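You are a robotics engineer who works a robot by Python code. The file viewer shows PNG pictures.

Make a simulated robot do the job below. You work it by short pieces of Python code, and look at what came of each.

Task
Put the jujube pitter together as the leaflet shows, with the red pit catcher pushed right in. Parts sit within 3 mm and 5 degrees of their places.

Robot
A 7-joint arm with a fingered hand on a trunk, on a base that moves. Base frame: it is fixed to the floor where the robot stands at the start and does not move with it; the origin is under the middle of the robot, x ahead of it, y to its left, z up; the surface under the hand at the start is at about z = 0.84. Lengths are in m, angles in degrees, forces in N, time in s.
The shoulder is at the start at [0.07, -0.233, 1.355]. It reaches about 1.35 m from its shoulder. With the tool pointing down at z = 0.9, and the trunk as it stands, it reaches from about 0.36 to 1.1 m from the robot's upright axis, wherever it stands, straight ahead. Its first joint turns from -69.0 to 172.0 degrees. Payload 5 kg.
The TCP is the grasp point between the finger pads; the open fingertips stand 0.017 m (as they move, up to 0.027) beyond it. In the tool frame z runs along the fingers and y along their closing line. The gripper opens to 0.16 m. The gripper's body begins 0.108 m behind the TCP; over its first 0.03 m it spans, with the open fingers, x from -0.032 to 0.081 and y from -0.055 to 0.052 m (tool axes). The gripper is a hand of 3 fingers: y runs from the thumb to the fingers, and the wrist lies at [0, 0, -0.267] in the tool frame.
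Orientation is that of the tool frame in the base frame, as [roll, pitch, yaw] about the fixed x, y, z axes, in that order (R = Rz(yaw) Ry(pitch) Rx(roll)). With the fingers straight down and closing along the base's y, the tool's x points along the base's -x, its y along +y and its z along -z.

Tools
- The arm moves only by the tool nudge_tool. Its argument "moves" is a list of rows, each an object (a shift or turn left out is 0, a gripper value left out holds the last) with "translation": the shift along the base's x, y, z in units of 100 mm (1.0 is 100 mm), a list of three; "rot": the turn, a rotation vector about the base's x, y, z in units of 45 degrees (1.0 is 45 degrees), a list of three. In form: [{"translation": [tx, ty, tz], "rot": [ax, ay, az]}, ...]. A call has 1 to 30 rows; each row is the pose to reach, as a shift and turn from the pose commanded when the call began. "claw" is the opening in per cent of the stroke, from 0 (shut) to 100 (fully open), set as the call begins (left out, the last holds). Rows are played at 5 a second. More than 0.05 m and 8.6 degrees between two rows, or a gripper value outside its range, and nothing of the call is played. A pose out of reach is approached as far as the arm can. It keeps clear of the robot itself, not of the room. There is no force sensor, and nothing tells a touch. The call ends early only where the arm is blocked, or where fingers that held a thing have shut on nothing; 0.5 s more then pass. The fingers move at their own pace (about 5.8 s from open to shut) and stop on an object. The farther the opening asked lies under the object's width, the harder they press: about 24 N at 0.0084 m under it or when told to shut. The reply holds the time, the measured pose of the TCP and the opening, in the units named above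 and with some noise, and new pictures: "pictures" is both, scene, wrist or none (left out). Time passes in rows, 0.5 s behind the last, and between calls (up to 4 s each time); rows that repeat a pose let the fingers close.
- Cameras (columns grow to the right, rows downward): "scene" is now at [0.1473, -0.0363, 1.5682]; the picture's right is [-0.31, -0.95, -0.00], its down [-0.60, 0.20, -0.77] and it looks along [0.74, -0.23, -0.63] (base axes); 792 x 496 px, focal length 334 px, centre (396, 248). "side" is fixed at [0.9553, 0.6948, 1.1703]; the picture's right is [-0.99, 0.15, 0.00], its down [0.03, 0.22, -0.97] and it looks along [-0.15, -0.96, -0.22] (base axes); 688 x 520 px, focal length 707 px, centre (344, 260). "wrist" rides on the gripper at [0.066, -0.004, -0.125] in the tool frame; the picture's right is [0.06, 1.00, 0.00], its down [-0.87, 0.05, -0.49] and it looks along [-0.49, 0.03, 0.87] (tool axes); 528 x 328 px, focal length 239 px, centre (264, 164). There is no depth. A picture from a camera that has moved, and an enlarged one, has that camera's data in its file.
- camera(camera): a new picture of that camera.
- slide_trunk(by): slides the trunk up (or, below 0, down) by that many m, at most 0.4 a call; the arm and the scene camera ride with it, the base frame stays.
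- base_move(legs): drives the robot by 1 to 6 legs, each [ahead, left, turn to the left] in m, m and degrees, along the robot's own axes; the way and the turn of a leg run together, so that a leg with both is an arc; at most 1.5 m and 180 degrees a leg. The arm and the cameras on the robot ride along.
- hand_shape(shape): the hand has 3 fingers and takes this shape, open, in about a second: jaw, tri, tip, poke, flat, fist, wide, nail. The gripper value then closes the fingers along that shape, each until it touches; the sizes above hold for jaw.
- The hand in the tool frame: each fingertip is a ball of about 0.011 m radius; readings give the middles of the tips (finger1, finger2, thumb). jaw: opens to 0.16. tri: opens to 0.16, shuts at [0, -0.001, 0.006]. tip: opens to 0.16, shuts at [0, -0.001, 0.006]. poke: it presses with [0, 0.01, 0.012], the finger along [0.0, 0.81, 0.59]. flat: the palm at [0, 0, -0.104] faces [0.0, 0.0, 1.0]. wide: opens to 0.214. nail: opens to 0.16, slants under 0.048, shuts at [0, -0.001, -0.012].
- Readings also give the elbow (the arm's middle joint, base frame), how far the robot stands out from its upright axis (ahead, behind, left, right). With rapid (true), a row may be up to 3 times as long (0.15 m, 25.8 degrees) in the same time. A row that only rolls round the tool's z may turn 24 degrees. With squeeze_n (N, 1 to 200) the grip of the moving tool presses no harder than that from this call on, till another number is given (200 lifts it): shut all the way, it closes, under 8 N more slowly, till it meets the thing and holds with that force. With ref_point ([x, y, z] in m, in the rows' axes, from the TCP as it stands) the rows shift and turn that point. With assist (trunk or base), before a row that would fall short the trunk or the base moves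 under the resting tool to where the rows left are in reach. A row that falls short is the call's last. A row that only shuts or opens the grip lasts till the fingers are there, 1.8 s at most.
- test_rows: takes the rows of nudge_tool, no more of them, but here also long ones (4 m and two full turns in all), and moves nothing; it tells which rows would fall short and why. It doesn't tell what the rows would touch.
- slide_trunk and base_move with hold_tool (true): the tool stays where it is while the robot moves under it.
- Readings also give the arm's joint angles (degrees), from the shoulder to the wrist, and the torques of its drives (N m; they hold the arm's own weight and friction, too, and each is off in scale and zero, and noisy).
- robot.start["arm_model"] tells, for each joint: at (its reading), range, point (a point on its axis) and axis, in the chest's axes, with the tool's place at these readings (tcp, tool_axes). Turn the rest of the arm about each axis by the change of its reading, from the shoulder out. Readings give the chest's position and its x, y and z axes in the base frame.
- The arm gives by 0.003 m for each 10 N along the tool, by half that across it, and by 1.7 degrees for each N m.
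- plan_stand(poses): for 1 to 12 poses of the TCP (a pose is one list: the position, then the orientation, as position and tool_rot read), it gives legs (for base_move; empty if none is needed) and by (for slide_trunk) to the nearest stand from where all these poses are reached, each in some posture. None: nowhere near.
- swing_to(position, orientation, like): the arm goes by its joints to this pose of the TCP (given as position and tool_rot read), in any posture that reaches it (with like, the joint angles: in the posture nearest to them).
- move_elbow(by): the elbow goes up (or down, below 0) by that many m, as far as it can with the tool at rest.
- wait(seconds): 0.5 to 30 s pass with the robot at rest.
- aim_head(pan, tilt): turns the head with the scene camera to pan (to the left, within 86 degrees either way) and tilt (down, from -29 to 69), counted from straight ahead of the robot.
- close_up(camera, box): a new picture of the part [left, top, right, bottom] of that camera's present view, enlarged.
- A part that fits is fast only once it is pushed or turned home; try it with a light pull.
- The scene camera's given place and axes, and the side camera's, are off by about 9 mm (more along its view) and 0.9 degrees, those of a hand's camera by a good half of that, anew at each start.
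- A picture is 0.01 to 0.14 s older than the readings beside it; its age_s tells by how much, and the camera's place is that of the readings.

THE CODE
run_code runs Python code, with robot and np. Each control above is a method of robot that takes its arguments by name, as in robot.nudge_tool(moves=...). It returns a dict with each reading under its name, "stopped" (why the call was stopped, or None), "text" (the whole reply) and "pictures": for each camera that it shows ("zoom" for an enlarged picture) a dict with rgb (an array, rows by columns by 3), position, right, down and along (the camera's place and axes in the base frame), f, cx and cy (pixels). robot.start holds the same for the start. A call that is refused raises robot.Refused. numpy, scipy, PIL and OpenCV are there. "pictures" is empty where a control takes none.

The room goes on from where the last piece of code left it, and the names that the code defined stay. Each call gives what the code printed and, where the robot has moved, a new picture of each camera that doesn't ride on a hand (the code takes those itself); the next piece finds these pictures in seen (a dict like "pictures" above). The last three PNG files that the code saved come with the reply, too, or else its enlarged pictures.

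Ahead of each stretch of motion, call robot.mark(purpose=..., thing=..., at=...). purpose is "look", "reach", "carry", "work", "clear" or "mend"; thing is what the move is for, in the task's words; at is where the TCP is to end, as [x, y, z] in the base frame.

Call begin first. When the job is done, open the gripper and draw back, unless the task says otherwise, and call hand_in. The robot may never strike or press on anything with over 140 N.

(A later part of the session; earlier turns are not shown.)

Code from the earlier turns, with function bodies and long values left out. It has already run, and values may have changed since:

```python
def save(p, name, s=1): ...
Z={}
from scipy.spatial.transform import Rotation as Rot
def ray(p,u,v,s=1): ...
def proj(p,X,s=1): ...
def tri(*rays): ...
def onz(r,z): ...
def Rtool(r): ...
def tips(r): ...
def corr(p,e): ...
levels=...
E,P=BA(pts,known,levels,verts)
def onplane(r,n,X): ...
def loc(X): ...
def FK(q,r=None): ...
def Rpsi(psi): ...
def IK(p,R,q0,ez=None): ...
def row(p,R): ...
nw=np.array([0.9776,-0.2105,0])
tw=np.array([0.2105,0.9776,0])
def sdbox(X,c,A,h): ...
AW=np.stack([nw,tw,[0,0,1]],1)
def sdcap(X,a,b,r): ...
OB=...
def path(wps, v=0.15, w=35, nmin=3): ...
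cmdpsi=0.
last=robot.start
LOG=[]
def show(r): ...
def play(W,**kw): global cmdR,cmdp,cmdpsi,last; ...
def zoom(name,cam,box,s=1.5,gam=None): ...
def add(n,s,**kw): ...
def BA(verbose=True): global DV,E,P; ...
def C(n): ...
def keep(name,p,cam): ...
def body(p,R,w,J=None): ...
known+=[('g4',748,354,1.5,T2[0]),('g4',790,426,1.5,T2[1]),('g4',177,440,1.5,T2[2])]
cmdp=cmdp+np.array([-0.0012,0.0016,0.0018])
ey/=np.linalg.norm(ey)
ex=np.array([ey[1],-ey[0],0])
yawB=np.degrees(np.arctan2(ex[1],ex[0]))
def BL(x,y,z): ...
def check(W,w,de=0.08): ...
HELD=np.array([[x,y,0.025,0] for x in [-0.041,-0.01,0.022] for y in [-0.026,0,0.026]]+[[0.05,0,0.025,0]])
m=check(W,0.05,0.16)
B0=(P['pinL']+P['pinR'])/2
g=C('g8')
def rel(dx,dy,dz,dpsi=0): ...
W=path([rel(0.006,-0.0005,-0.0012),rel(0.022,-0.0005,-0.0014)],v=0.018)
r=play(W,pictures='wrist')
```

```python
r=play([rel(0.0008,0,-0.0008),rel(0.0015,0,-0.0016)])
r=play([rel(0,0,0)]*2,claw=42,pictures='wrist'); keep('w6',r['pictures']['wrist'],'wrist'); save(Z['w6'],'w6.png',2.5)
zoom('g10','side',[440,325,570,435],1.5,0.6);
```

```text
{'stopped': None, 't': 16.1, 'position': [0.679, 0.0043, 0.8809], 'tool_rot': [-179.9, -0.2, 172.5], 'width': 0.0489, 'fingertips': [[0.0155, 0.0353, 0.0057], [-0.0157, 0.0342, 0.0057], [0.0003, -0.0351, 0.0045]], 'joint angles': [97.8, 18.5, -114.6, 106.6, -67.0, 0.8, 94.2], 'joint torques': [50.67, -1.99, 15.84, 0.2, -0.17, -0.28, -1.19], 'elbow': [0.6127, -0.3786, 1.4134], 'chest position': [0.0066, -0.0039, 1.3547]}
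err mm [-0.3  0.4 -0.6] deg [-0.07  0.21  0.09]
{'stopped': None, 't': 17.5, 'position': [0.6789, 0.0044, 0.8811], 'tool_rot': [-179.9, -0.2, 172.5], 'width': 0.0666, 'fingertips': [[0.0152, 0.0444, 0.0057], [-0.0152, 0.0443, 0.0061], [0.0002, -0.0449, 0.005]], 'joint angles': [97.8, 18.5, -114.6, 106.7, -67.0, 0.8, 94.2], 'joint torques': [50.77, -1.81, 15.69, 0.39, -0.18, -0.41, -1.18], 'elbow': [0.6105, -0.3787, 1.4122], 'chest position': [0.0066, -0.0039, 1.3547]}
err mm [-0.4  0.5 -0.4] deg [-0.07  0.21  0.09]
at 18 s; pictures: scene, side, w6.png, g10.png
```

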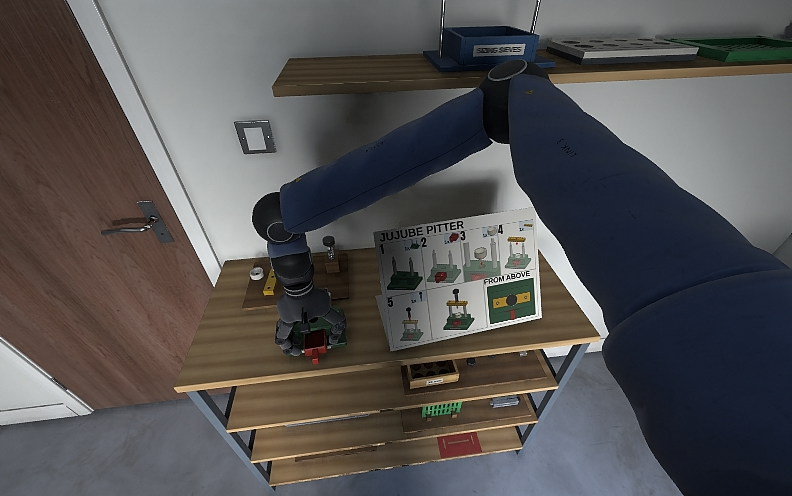

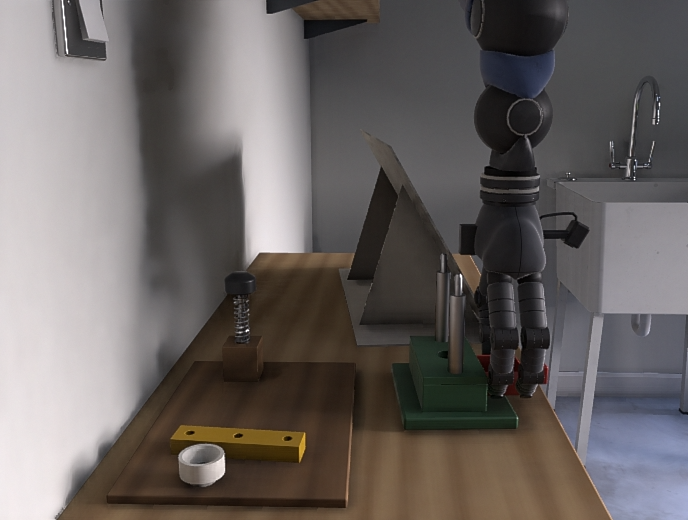

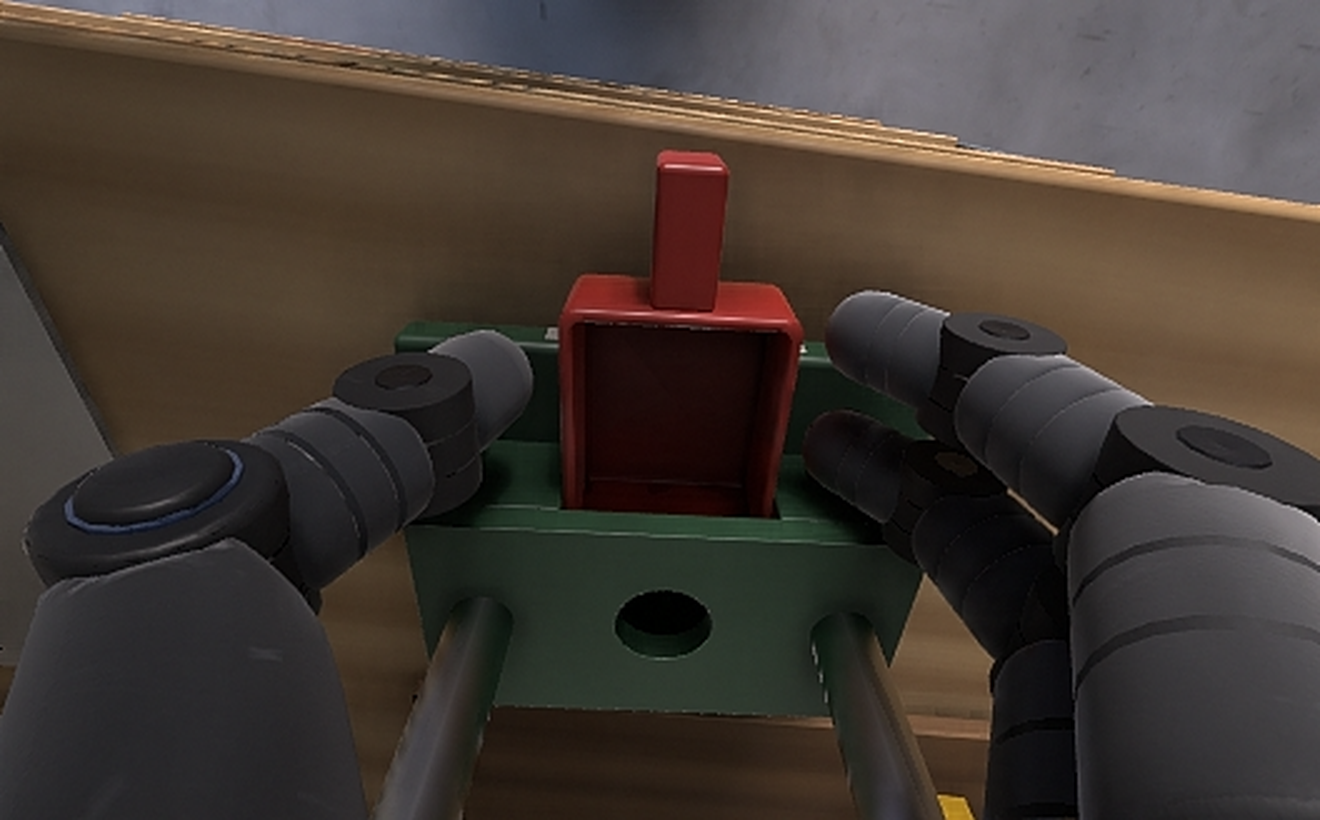

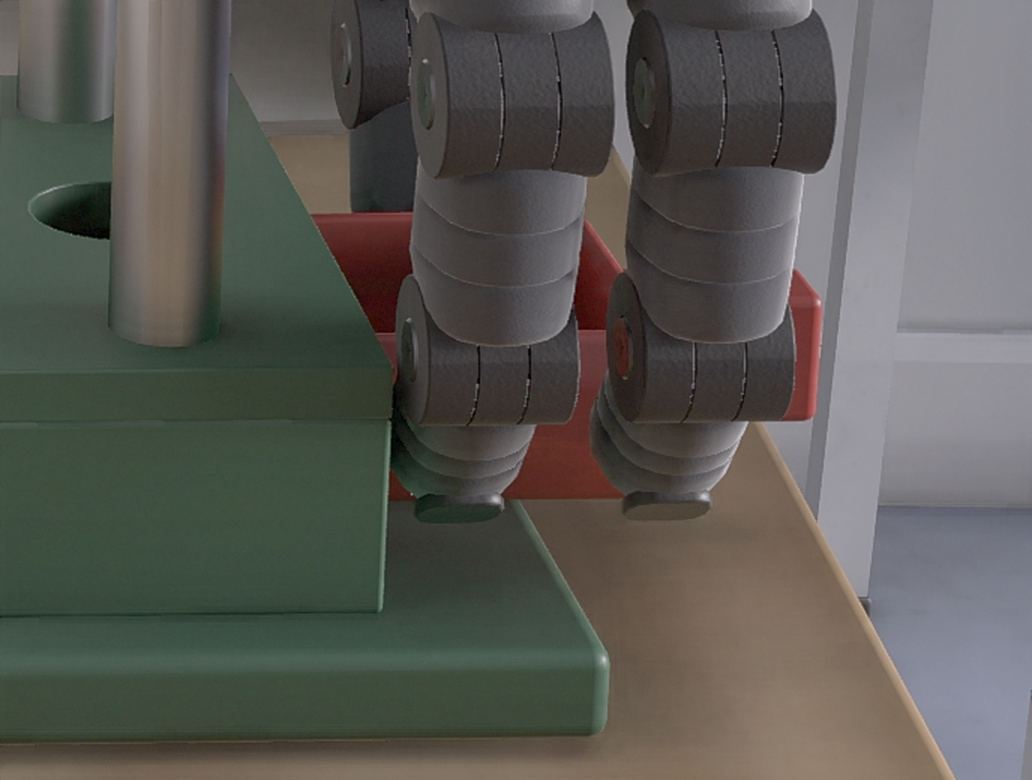

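```python
print([loc(onplane(ray(C('g10'),*uv,1.5),ey,BL(0,0.006,0))) for uv in [(822,303),(818,415)]])
robot.mark(purpose='reach',thing='red pit catcher',at=BL(-0.141,-0.0447,0.876).tolist())
W=path([[*BL(-0.10,-0.003,0.88),yawB],[*BL(-0.135,-0.018,0.877),yawB],[*BL(-0.146,-0.036,0.876),yawB],[*BL(-0.141,-0.0447,0.876),yawB]],v=0.07)
HELD=np.zeros((0,4)); check(W,0.067)
r=play(W)
robot.mark(purpose='work',thing='red pit catcher',at=BL(-0.086,-0.0447,0.876).tolist())
W=path([[*BL(-0.091,-0.0447,0.876),yawB]],v=0.03)
r=play(W,pictures='wrist'); keep('w7',r['pictures']['wrist'],'wrist'); save(Z['w7'],'w7.png',2.5)
zoom('g11','side',[440,325,570,435],1.5,0.6);
```

```text
[array([-0.1085,  0.006 ,  0.8795]), array([-0.109 ,  0.006 ,  0.8611])]
10 rows {'shelf': (0.094, 0), 'wall': (0.321, 1), 'switch': (0.324, 0), 'bracket': (0.153, 0), 'postL': (0.025, 0), 'postR': (0.028, 0), 'house': (0.004, 0), 'leaf': (0.076, 9), 'plunger': (0.241, 0)} step 0.015 0.0
{'stopped': None, 't': 19.9, 'position': [0.592, -0.0306, 0.8756], 'tool_rot': [179.9, -0.1, 172.5], 'width': 0.0667, 'fingertips': [[0.0152, 0.0444, 0.0057], [-0.0152, 0.0443, 0.0061], [0.0002, -0.0449, 0.005]], 'joint angles': [97.4, 22.7, -115.3, 119.3, -67.1, -4.9, 101.7], 'joint torques': [46.85, -1.69, 14.44, 1.59, -0.25, -0.3, -1.18], 'elbow': [0.6015, -0.4182, 1.4092], 'chest position': [0.0063, -0.0043, 1.3552]}
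err mm [-0.  -1.4 -0.4] deg [0.11 0.09 0.09]
{'stopped': None, 't': 22.4, 'position': [0.6411, -0.036, 0.8759], 'tool_rot': [180.0, -0.1, 172.5], 'width': 0.0667, 'fingertips': [[0.0152, 0.0444, 0.0057], [-0.0152, 0.0443, 0.0061], [0.0002, -0.0449, 0.005]], 'joint angles': [97.7, 23.0, -115.6, 113.3, -66.6, -2.3, 95.8], 'joint torques': [48.73, -2.73, 15.14, 0.99, -0.23, -0.34, -1.14], 'elbow': [0.6002, -0.4217, 1.4093], 'chest position': [0.0057, -0.0041, 1.3548]}
err mm [-0.5 -0.2 -0.1] deg [0.01 0.1  0.09]
at 22 s; pictures: scene, side, w7.png, g11.png
```

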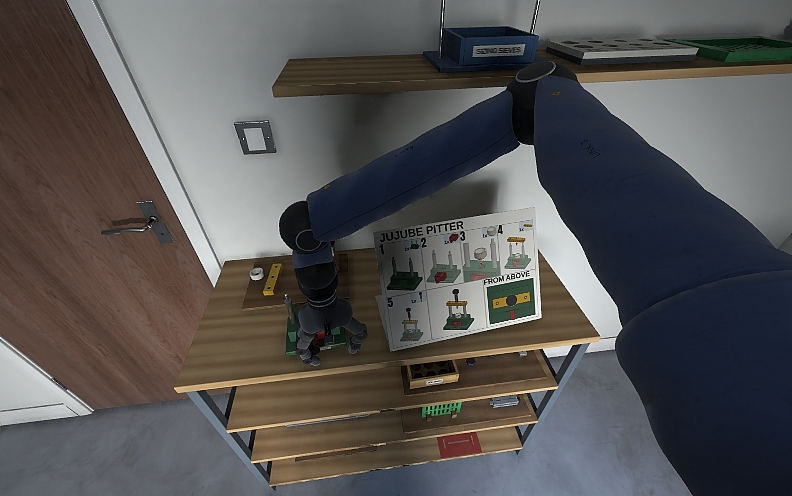

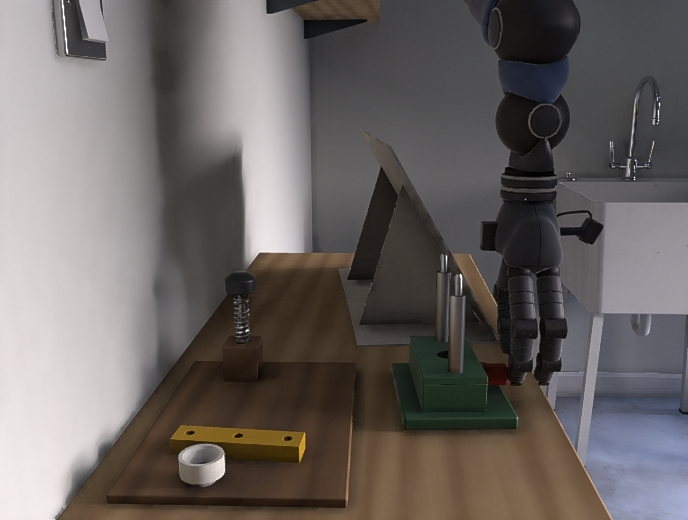

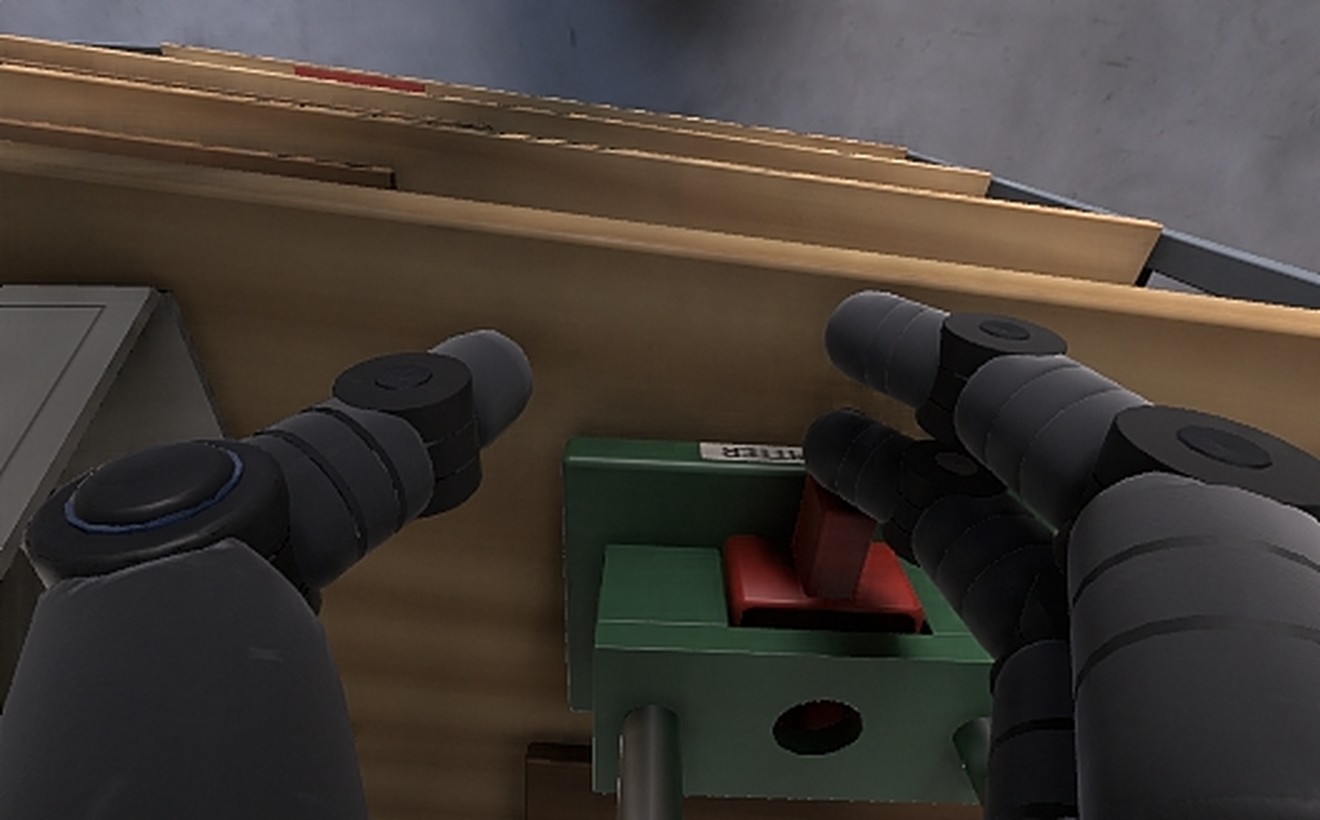

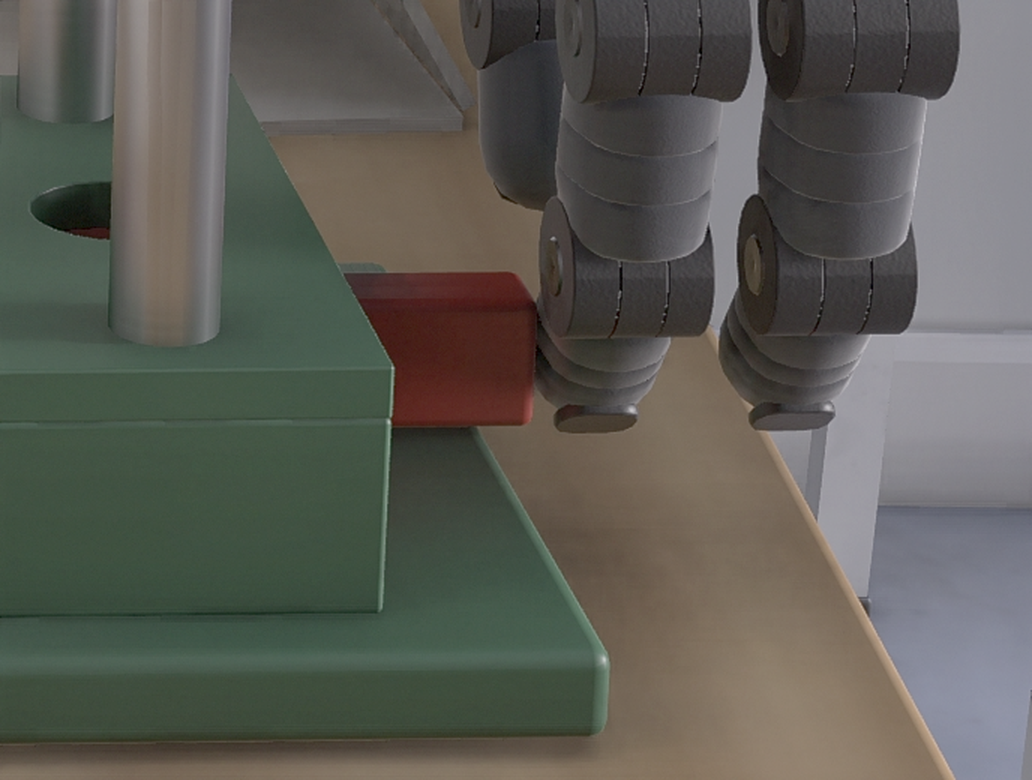

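```python
print([loc(onplane(ray(C('g11'),*uv,1.5),ey,BL(0,0.006,0))) for uv in [(535,310),(532,420)]])
add('w7',2.5,hole=(817.5,727),topFR=(594,646),opTR=(729,626),opTL=(933,634))
W=path([rel(0.0068,0,0)],v=0.01)
r=play(W,pictures='wrist'); keep('w8',r['pictures']['wrist'],'wrist'); save(Z['w8'],'w8.png',2.5)
zoom('g12','side',[440,325,570,435],1.5,0.6);
```

```text
[array([-0.0644,  0.006 ,  0.8789]), array([-0.0648,  0.006 ,  0.8609])]
{'stopped': None, 't': 23.8, 'position': [0.6478, -0.0367, 0.8761], 'tool_rot': [179.9, -0.1, 172.8], 'width': 0.0666, 'fingertips': [[0.0152, 0.0444, 0.0057], [-0.0152, 0.0443, 0.0061], [0.0002, -0.0449, 0.005]], 'joint angles': [97.7, 23.0, -115.5, 112.7, -66.6, -2.0, 95.0], 'joint torques': [49.78, -2.37, 15.16, -0.33, 0.01, -1.05, -1.04], 'elbow': [0.6002, -0.4217, 1.4093], 'chest position': [0.0054, -0.0041, 1.3549]}
err mm [-0.5  0.   0.1] deg [0.11 0.09 0.39]
at 24 s; pictures: scene, side, w8.png, g12.png
```

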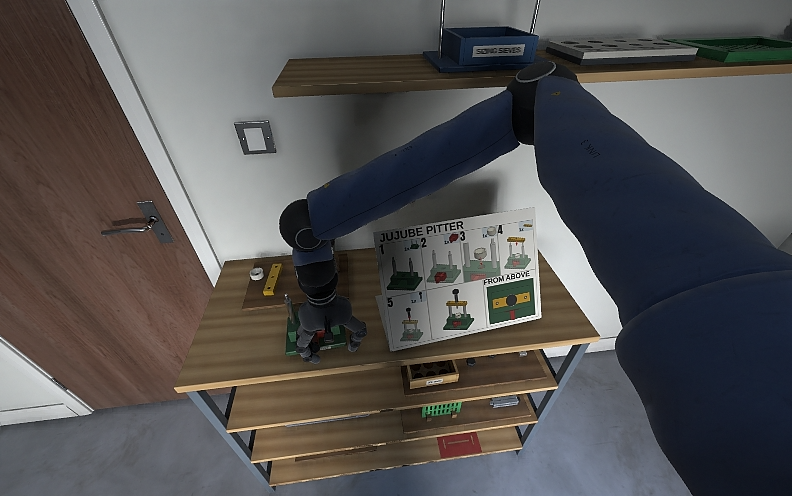

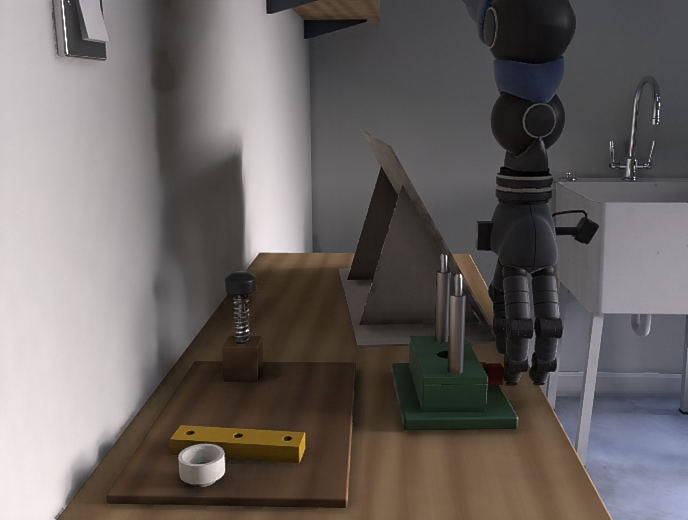

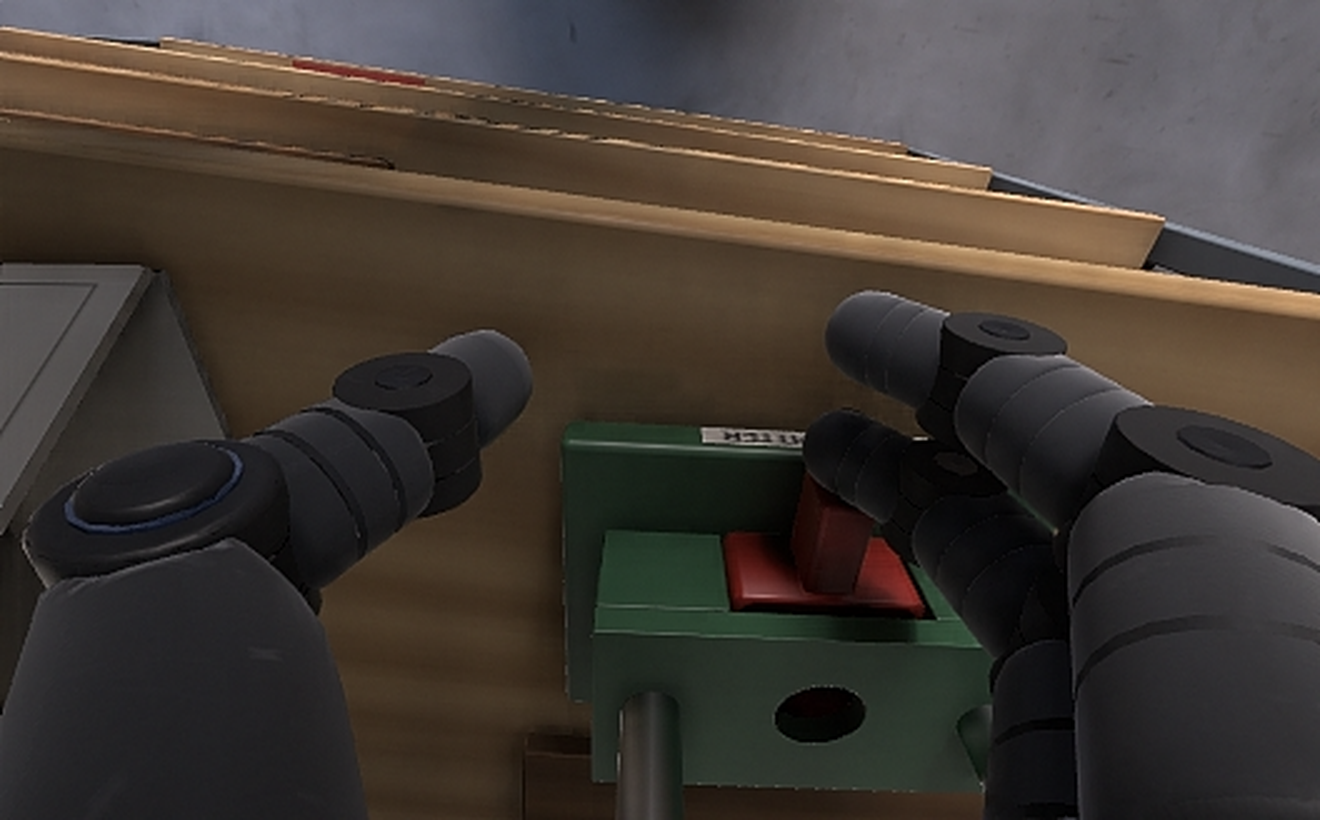

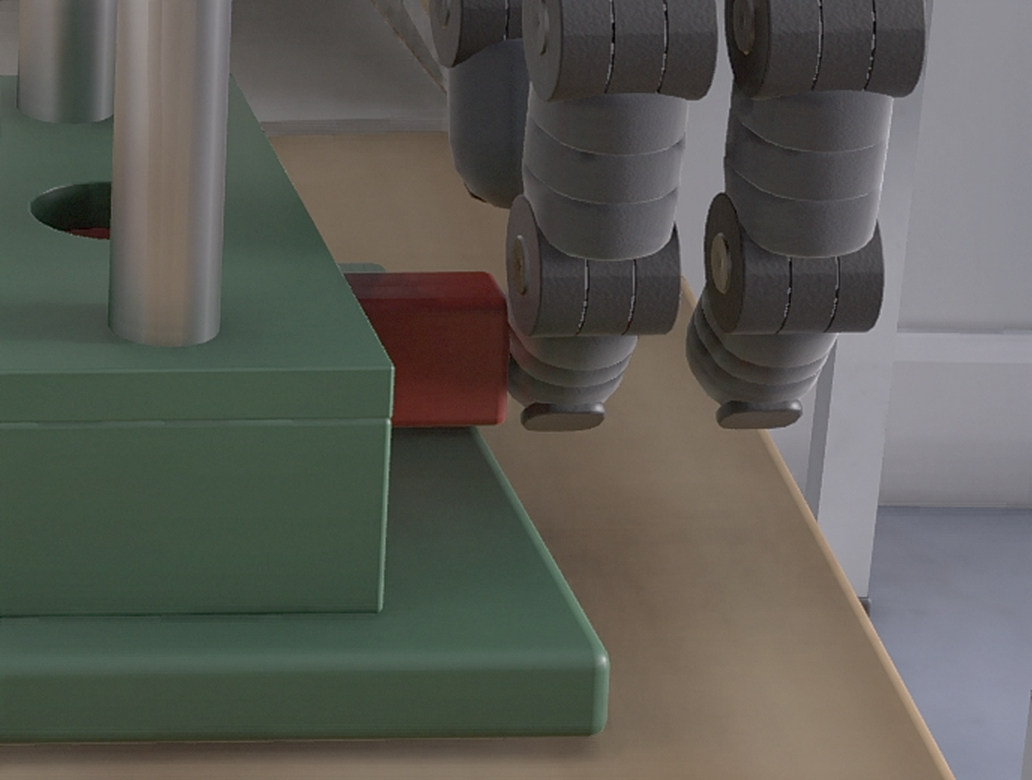

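```python
print([loc(onplane(ray(C('g12'),*uv,1.5),ey,BL(0,0.006,0))) for uv in [(507,310),(504,420)]])
BA(False); cup=P['cup']; print(cup,P['hole'],P['pinL'],P['pinR'])
s2=C('s2'); vv=cup-s2['position'];vv[2]=0;vv/=np.linalg.norm(vv)
print('dia',np.linalg.norm(onplane(ray(s2,95.5,347),vv,cup)-onplane(ray(s2,244,335),vv,cup)),'spig',np.linalg.norm(onplane(ray(s2,130,430),vv,cup)-onplane(ray(s2,217,424),vv,cup)))
print('body bottom',onplane(ray(s2,165,436),vv,cup-vv*0.019),'rim',onplane(ray(s2,163,378),vv,cup-vv*0.019))
psi=75; g=cup-Rpsi(psi)[:,1]*0.0018
W=path([[*BL(-0.098,-0.03,0.89),yawB+2],[0.65,0.09,0.915,12],[0.745,0.18,0.925,42],[0.88,0.175,0.925,68],[g[0]-0.012,g[1]+0.005,0.915,psi],[g[0],g[1],0.90,psi]],v=0.17)
m=check(W,0.06,0.16); print(robot.test_rows(moves=[row(x[:3],Rpsi(x[3])) for x in W])['text'])
if m>0.012:
    robot.mark(purpose='reach',thing='white cup',at=[g[0],g[1],0.8735])
    r=play(W,claw=34,pictures='wrist'); keep('w9',r['pictures']['wrist'],'wrist'); save(Z['w9'],'w9.png',2.5)
    zoom('g13','side',[120,370,290,500],1.5,0.6); zoom('g14','scene',[265,285,365,360],1.5,0.7)
```

```text
[array([-0.0601,  0.006 ,  0.879 ]), array([-0.0605,  0.006 ,  0.861 ])]
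[0.9957 0.1361 0.8727] [ 0.7385 -0.0036  0.8934] [0.7439 0.0421 0.9955] [ 0.7317 -0.0489  0.9955]
dia 0.03808097640386869 spig 0.02252766343691819
body bottom [0.9969 0.1552 0.8566] rim [0.9965 0.1552 0.8729]
19 rows {'shelf': (0.069, 16), 'wall': (0.019, 18), 'switch': (0.05, 18), 'bracket': (0.135, 16), 'postL': (0.029, 6), 'postR': (0.05, 0), 'house': (0.032, 0), 'leaf': (0.061, 0), 'plunger': (0.12, 18)} step 0.036 7.2
every row is in reach
fingertips at the last pose, as now bent (base frame): [[0.951, 0.132, 0.893], [0.959, 0.161, 0.893], [1.041, 0.124, 0.894]]
{'stopped': None, 't': 28.7, 'position': [0.9988, 0.1331, 0.8977], 'tool_rot': [179.9, 0.1, -105.2], 'width': 0.0539, 'fingertips': [[0.0152, 0.038, 0.0059], [-0.0147, 0.0369, 0.0061], [0.0001, -0.039, 0.0052]], 'joint angles': [93.2, -14.5, -132.5, 32.2, -66.1, 37.4, -21.1], 'joint torques': [60.97, -1.3, 5.07, -8.6, -0.19, -0.29, -1.16], 'elbow': [0.6064, -0.0672, 1.3555], 'chest position': [0.009, -0.0011, 1.3539]}
err mm [ 1.4 -2.5 -2.3] deg [ 0.12  0.07 -0.2 ]
at 29 s; pictures: scene, side, w9.png, g13.png, g14.png
```

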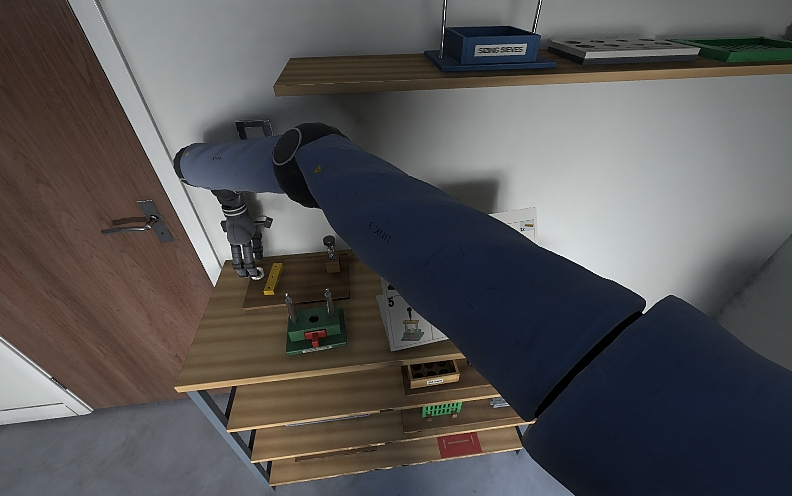

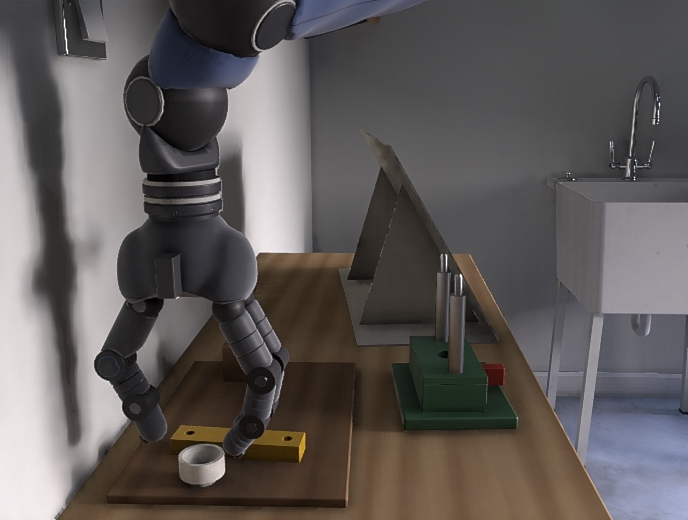

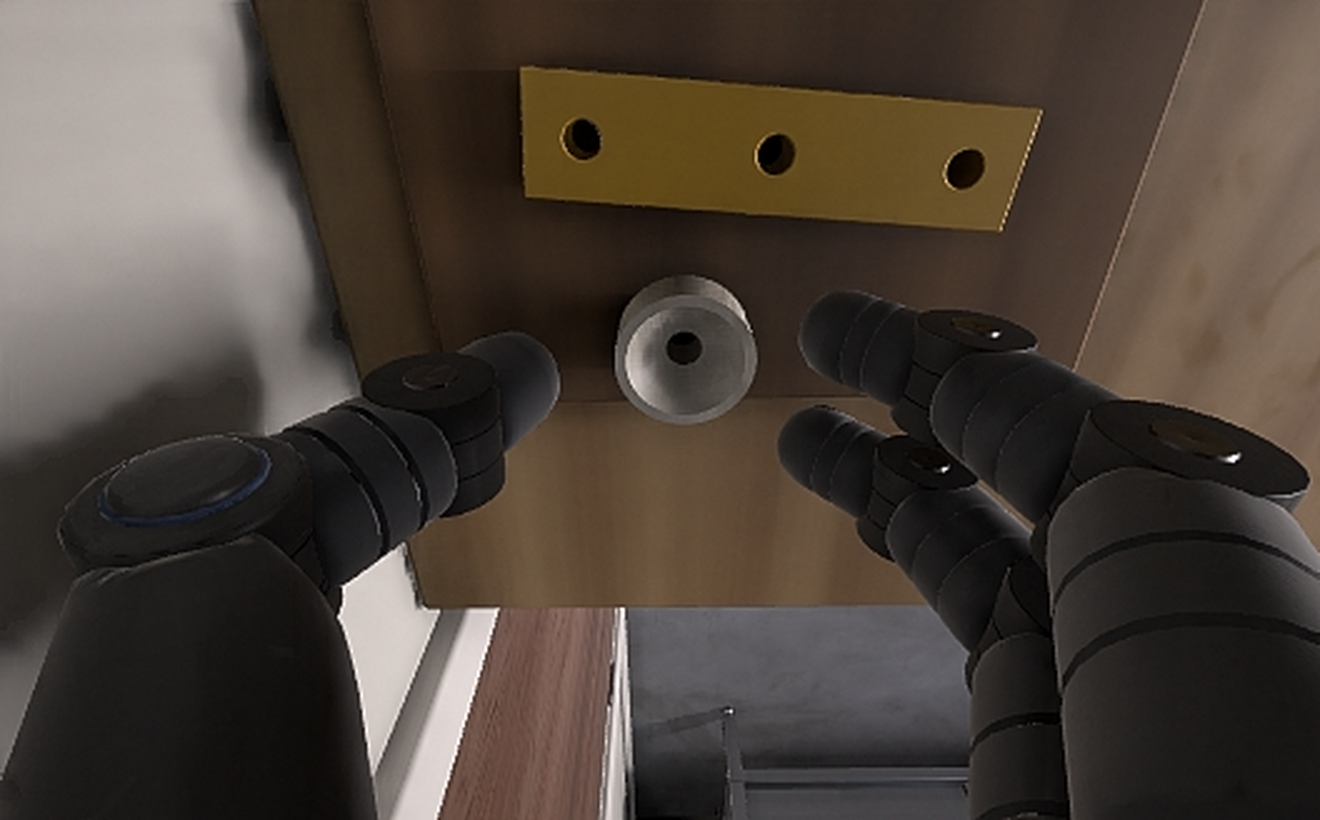

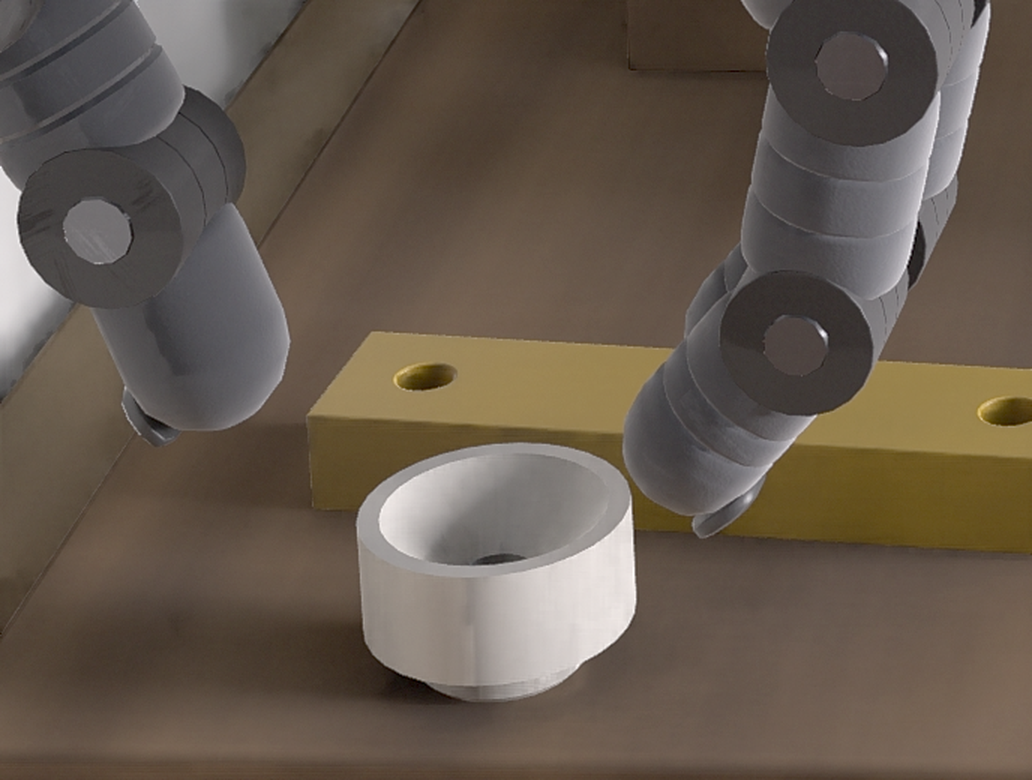

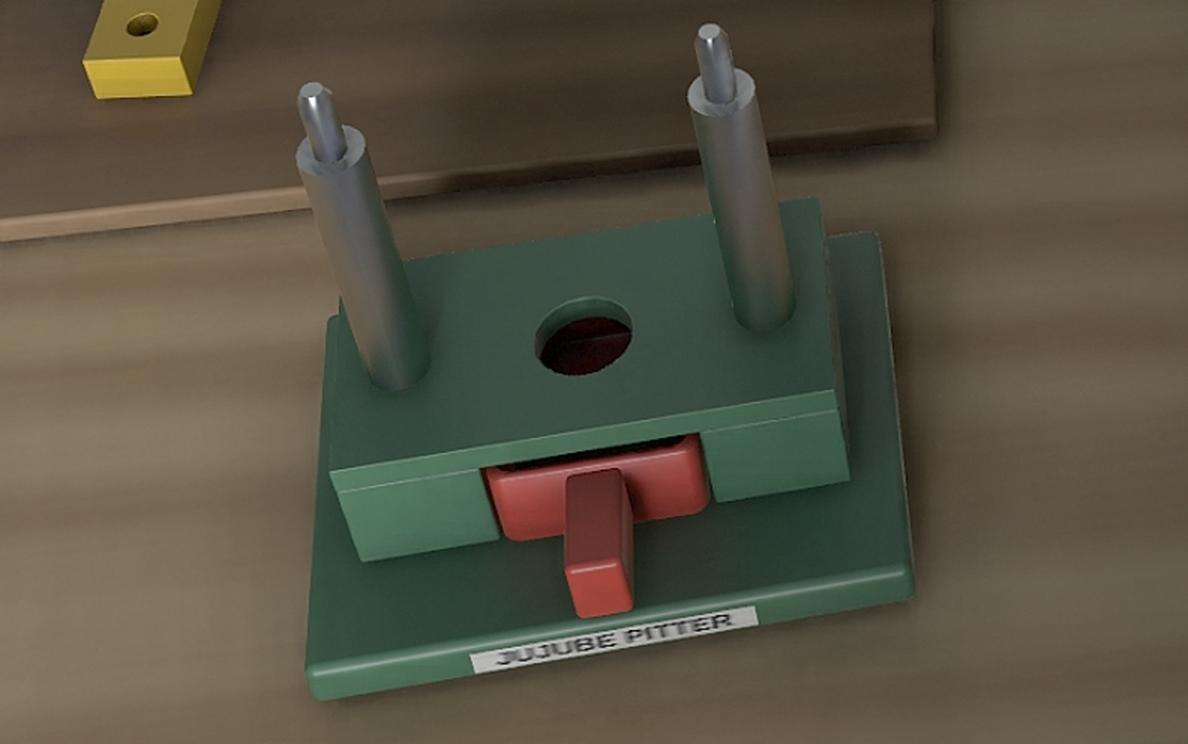

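```python
def camR(p):
    R=np.stack([p['right'],p['down'],p['along']],1); U,_,Vt=np.linalg.svd(R); return U@Vt
def mount():
    global MO,MR
    L=[r for _,_,r in LOG if 'wrist' in r['pictures']]
    o=np.array([Rtool(r).T@(r['pictures']['wrist']['position']-np.array(r['position'])) for r in L])
    MO=o.mean(0); MR=Rot.from_matrix([Rtool(r).T@camR(r['pictures']['wrist']) for r in L]).mean().as_matrix(); print('mount',MO,o.std(0))
def tool(p):
    R=camR(p)@MR.T; return p['position']-R@MO,R
mount()
for c,ps,r_ in LOG:
    if 'wrist' in r_['pictures']: print(((tool(r_['pictures']['wrist'])[0]-c)*1000).round(1))
add('w9',2.5,y1=(580.5,139),y2=(775,154),y3=(964.5,169),yFR=(521,68),yFL=(525,197),yNR=(1041,110),yNL=(1002,230),cup=(686,358.5))
add('g13',1.5,cup=(494,510))
add('g14',1.5,pinL=(313,90),pinR=(710,31),topFL=(331,472),topFR=(834,389),topBR=(818,198),hole=(583.5,335.5))
def tips2(r): 
    p,R=tool(r['pictures']['wrist']); return p+np.array(r['fingertips'])@R.T
T1=tips2(LOG[0][2]);T2=tips2(LOG[1][2]);T9=tips2(last)
known=known[:5]+[('g1',724,480,1.5,T1[0]),('g1',770,547,1.5,T1[1]),('g1',206,550,1.5,T1[2]),('w1',888,340,2.5,T1[0]),('w1',858,450,2.5,T1[1]),('w1',468,378,2.5,T1[2]),('g4',748,354,1.5,T2[0]),('g4',790,426,1.5,T2[1]),('g4',177,440,1.5,T2[2]),('g13',208,348,1.5,T9[2]),('g13',698,441,1.5,T9[1]),('w9',846,338,2.5,T9[0]),('w9',819,446,2.5,T9[1]),('w9',513,379,2.5,T9[2])]
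BA()
p,R=tool(Z['w9']); print(p,'cup in tool',R.T@(onz(ray(corr(Z['w9'],E[2]),686,358.5,2.5),P['cup'][2])-p),R.T@(P['cup']-p))
```

```text
mount [ 0.066  -0.0044 -0.1248] [0.001  0.001  0.0006]
[-0.9  0.2  2.1]
[-0.5  0.5  2.5]
[-0.4  1.5  2.6]
[ 1.   0.1 -2.8]
[ 1.1  0.4 -0.5]
[ 0.3 -0.6 -0.8]
[ 0.7  0.  -0.9]
[-0.1  1.4  0.1]
[ 1.6 -3.1 -1.7]
cost 47.35170210480328
[[-3.19 -3.81  4.88  0.03  0.62  1.08]
 [-1.25 -3.6  -0.61 -0.56 -0.08  0.42]
 [-3.06 -1.    4.04  0.07 -0.23  0.5 ]]
{('scene', '0'): [-0.1, -0.0, 0.0], ('scene', '1'): [0.1, -0.0, 0.0], ('scene', '11'): [-0.0, -0.0, -0.1], ('scene', '4'): [-0.0, -0.0, 0.1], ('wrist', '1'): [-0.1, 0.4, 0.0], ('wrist', '11'): [0.0, 0.1, -0.3], ('wrist', '2'): [0.1, -0.3, 0.4], ('wrist', '4'): [0.2, -0.1, -0.4], ('wrist', '9'): [-0.4, -0.1, 0.3]}
pinL [0.7441 0.0417 0.9958] [0.1, 0.1, 0.2, 0.1]
pinR [ 0.7319 -0.0494  0.9959] [0.1, 0.1, 0.1]
hole [ 0.7387 -0.004   0.8936] [0.2, 0.9, 0.3, 0.3, 0.1]
topFL [0.7166 0.0609 0.8938] [0.1, 0.3, 0.2, 0.4, 0.1]
topBR [ 0.7641 -0.07    0.8936] [0.2, 0.1, 0.2, 0.3]
botFL [0.7165 0.061  0.8564] [0.3, 0.2, 0.2]
y1 [1.0101 0.0772 0.8652] [0.2, 0.1, 0.0, 0.0, 0.1]
y2 [0.9657 0.09   0.8652] [0.2, 0.1, 0.1, 0.1, 0.2, 0.0]
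y3 [0.9214 0.103  0.8652] [0.0, 0.1, 0.1, 0.3, 0.1]
yNL [0.9116 0.12   0.8653] [0.2, 0.2, 0.1, 0.4, 0.0]
yNR [0.9042 0.0936 0.8651] [0.3, 0.3, 0.1, 0.1, 0.2]
yFL [1.0269 0.0869 0.8652] [0.1, 0.1, 0.1, 0.2]
yFR [1.0192 0.0603 0.8652] [0.2, 0.1, 0.2, 0.1]
yNLb [0.9117 0.1201 0.8495] [0.1, 0.1]
cup [0.9965 0.135  0.8728] [0.5, 0.0, 0.2, 0.5, 0.1]
blkNL [ 0.9426 -0.0679  0.8913] [0.3, 0.3]
blkNR [ 0.9349 -0.1066  0.8913] [0.1, 0.1]
brdNL [0.8785 0.1828 0.8483] [1.0, 0.5, 0.1, 0.2]
brdNR [ 0.8233 -0.1105  0.8483] [0.2, 0.2]
brdFR [ 1.0182 -0.1482  0.8484] [0.0, 0.1]
hndF [ 0.9008 -0.0438  0.8736] [0.2, 0.2]
hndN [ 0.8879 -0.0445  0.8734] [0.5, 0.5]
topFR [ 0.7004 -0.0612  0.8938] [0.1, 0.1, 0.1, 0.1, 0.1]
opTL [0.7113 0.0267 0.8867] [0.2, 0.2, 0.1]
opTR [ 0.7042 -0.0269  0.8866] [0.2, 0.2, 0.1, 0.1]
dBR [ 0.6921 -0.0224  0.8851] [0.5, 0.2, 0.2]
dBL [0.6992 0.0273 0.8853] [0.4, 0.4]
dFR [ 0.6344 -0.0147  0.8847] [0.1, 0.1]
dFL [0.6406 0.0348 0.8847] [0.1, 0.1]
f2 0.4; f2 0.5; f2 0.3; f1 0.4; f1 0.7; g1 1.0; g1 1.1; g1 1.3; w1 1.0; w1 0.6; w1 1.0; g4 0.8; g4 0.1; g4 0.5; g13 1.8; g13 0.1; w9 0.6; w9 0.2; w9 0.5; 
[0.999  0.1325 0.8983] cup in tool [-0.0011  0.0031  0.0255] [-0.0017  0.003   0.0255]
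at 29 s; pictures: none, as the robot has not moved
```

```python
d=R@np.array([-0.0012,0.0013,0.0245])
W=path([[*(cmdp+d),cmdpsi]],v=0.04)
r=play(W)
r=play([rel(0,0,0)]*3,claw=0,squeeze_n=9,pictures='wrist'); keep('w10',r['pictures']['wrist'],'wrist'); save(Z['w10'],'w10.png',2.5)
zoom('g15','side',[120,370,290,500],1.5,0.6);
```

```text
{'stopped': None, 't': 30.1, 'position': [0.9978, 0.1369, 0.8751], 'tool_rot': [179.8, 0.1, -105.2], 'width': 0.0539, 'fingertips': [[0.0152, 0.038, 0.0059], [-0.0147, 0.0369, 0.0061], [0.0001, -0.039, 0.0052]], 'joint angles': [91.2, -15.5, -133.9, 29.9, -65.2, 37.9, -21.2], 'joint torques': [61.15, -0.64, 4.37, -8.89, -0.25, -0.4, -1.07], 'elbow': [0.6023, -0.0557, 1.3398], 'chest position': [0.0091, -0.0007, 1.3539]}
err mm [ 1.4 -0.3 -0.4] deg [ 0.15  0.17 -0.2 ]
{'stopped': None, 't': 32.1, 'position': [0.9981, 0.1367, 0.8755], 'tool_rot': [179.9, 0.1, -105.2], 'width': 0.03, 'fingertips': [[0.0147, 0.0244, 0.0064], [-0.0146, 0.0244, 0.0058], [-0.0005, -0.0263, 0.0042]], 'joint angles': [91.2, -15.5, -133.8, 30.0, -65.1, 37.8, -21.2], 'joint torques': [61.19, -0.87, 4.16, -9.18, -0.28, -0.3, -1.17], 'elbow': [0.6049, -0.0563, 1.3398], 'chest position': [0.009, -0.0008, 1.3539]}
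err mm [ 1.7 -0.5 -0. ] deg [ 0.12  0.07 -0.2 ]
at 32 s; pictures: scene, side, w10.png, g15.png
```

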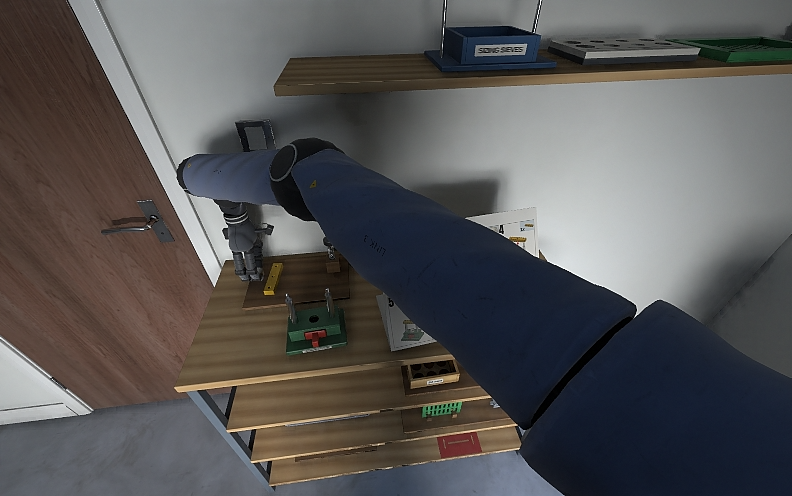

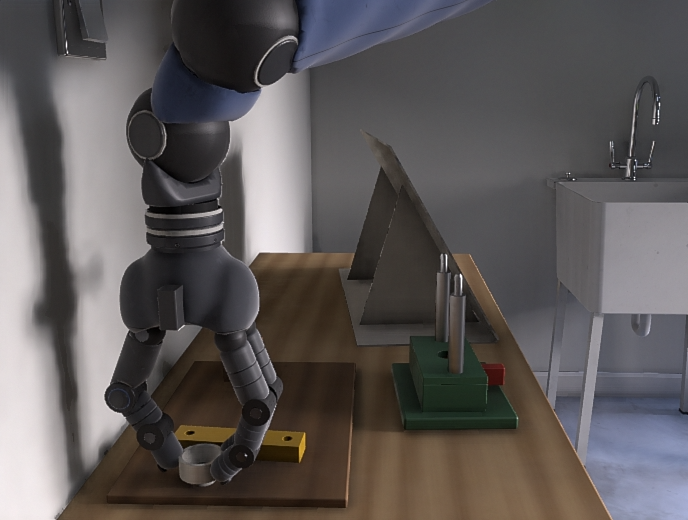

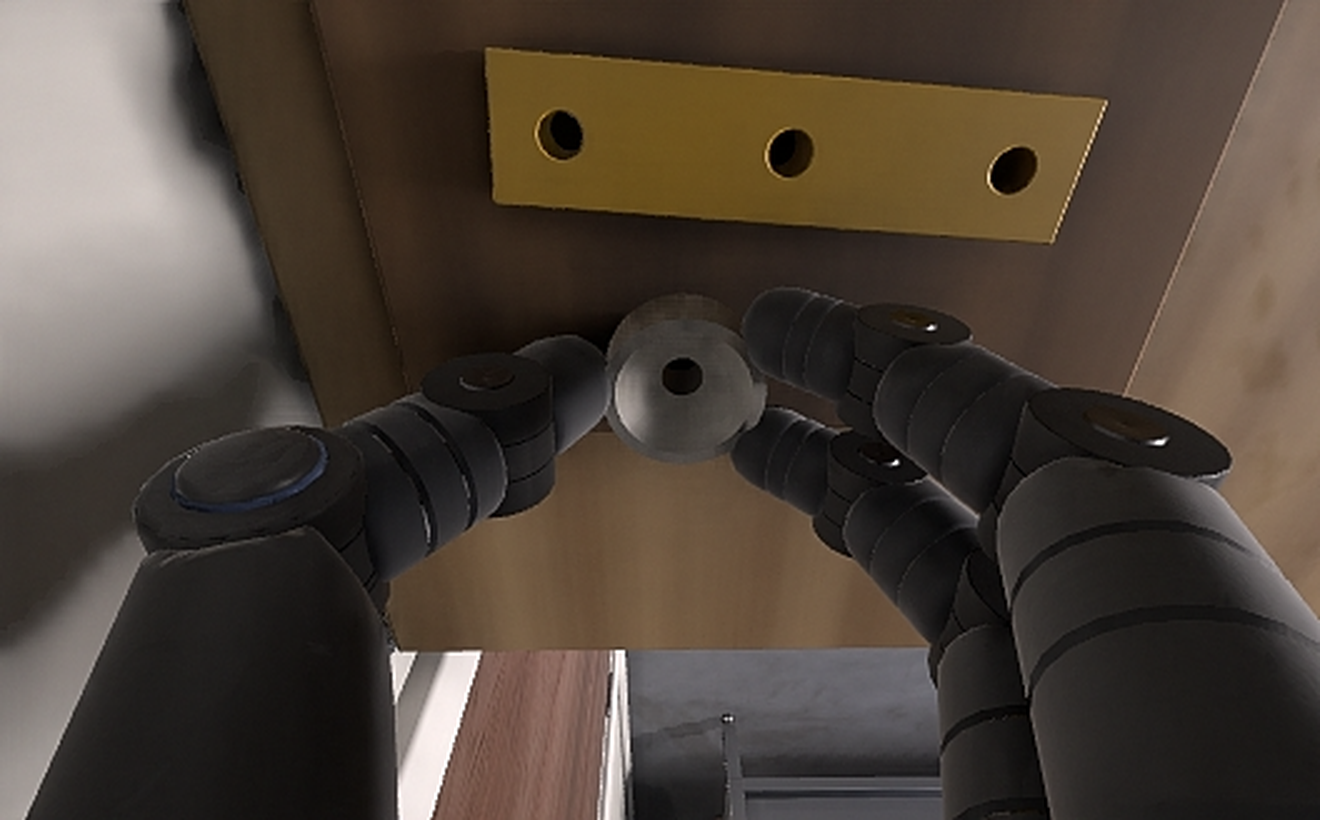

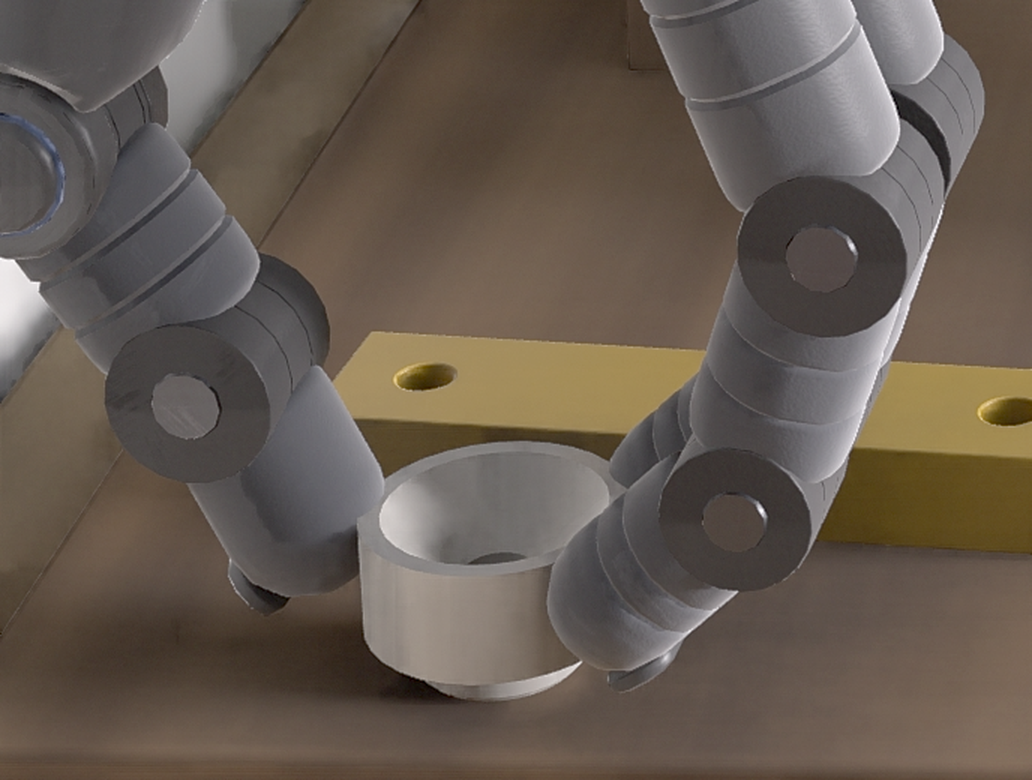

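```python
B0=(P['pinL']+P['pinR'])/2
HELD=np.array([[0.011*np.cos(a),0.002+0.011*np.sin(a),0.027,0] for a in np.arange(6)])
ps=yawB+90
W=path([[0.992,0.135,0.903,76],[0.925,0.06,0.928,80],[*BL(0.125,0.004,0.931),ps],[*BL(0.09,0,0.931),ps],[*BL(0.03,0,0.93),ps],[*BL(0.002,0,0.926),ps]],v=0.09)
m=check(W,0.03,0.12)
if m>0.004:
    robot.mark(purpose='carry',thing='white cup',at=BL(0.002,0,0.913).tolist())
    r=play(W,pictures='wrist'); keep('w11',r['pictures']['wrist'],'wrist'); save(Z['w11'],'w11.png',2.5)
    zoom('g16','side',[390,295,510,390],1.5,0.6); zoom('g17','wrist',[215,90,335,200],2.5,0.6)
```

```text
22 rows {'shelf': (0.015, 10), 'wall': (0.026, 0), 'switch': (0.053, 2), 'bracket': (0.027, 11), 'postL': (0.01, 17), 'postR': (0.008, 16), 'house': (0.007, 21), 'leaf': (0.065, 18), 'plunger': (0.038, 12)} step 0.022 0.7
{'stopped': None, 't': 37.6, 'position': [0.7419, -0.005, 0.9258], 'tool_rot': [179.6, -0.1, -97.5], 'width': 0.03, 'fingertips': [[0.0147, 0.0244, 0.0064], [-0.0146, 0.0244, 0.0058], [-0.0005, -0.0263, 0.0042]], 'joint angles': [103.7, 17.4, -118.1, 100.7, -64.3, 8.4, -0.4], 'joint torques': [51.76, -1.68, 15.07, -2.01, -0.34, -0.33, -1.13], 'elbow': [0.6027, -0.3697, 1.4644], 'chest position': [0.0068, -0.0043, 1.3543]}
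err mm [ 1.9 -0.9 -0.2] deg [-0.05  0.41  0.09]
at 38 s; pictures: scene, side, w11.png, g16.png, g17.png
```

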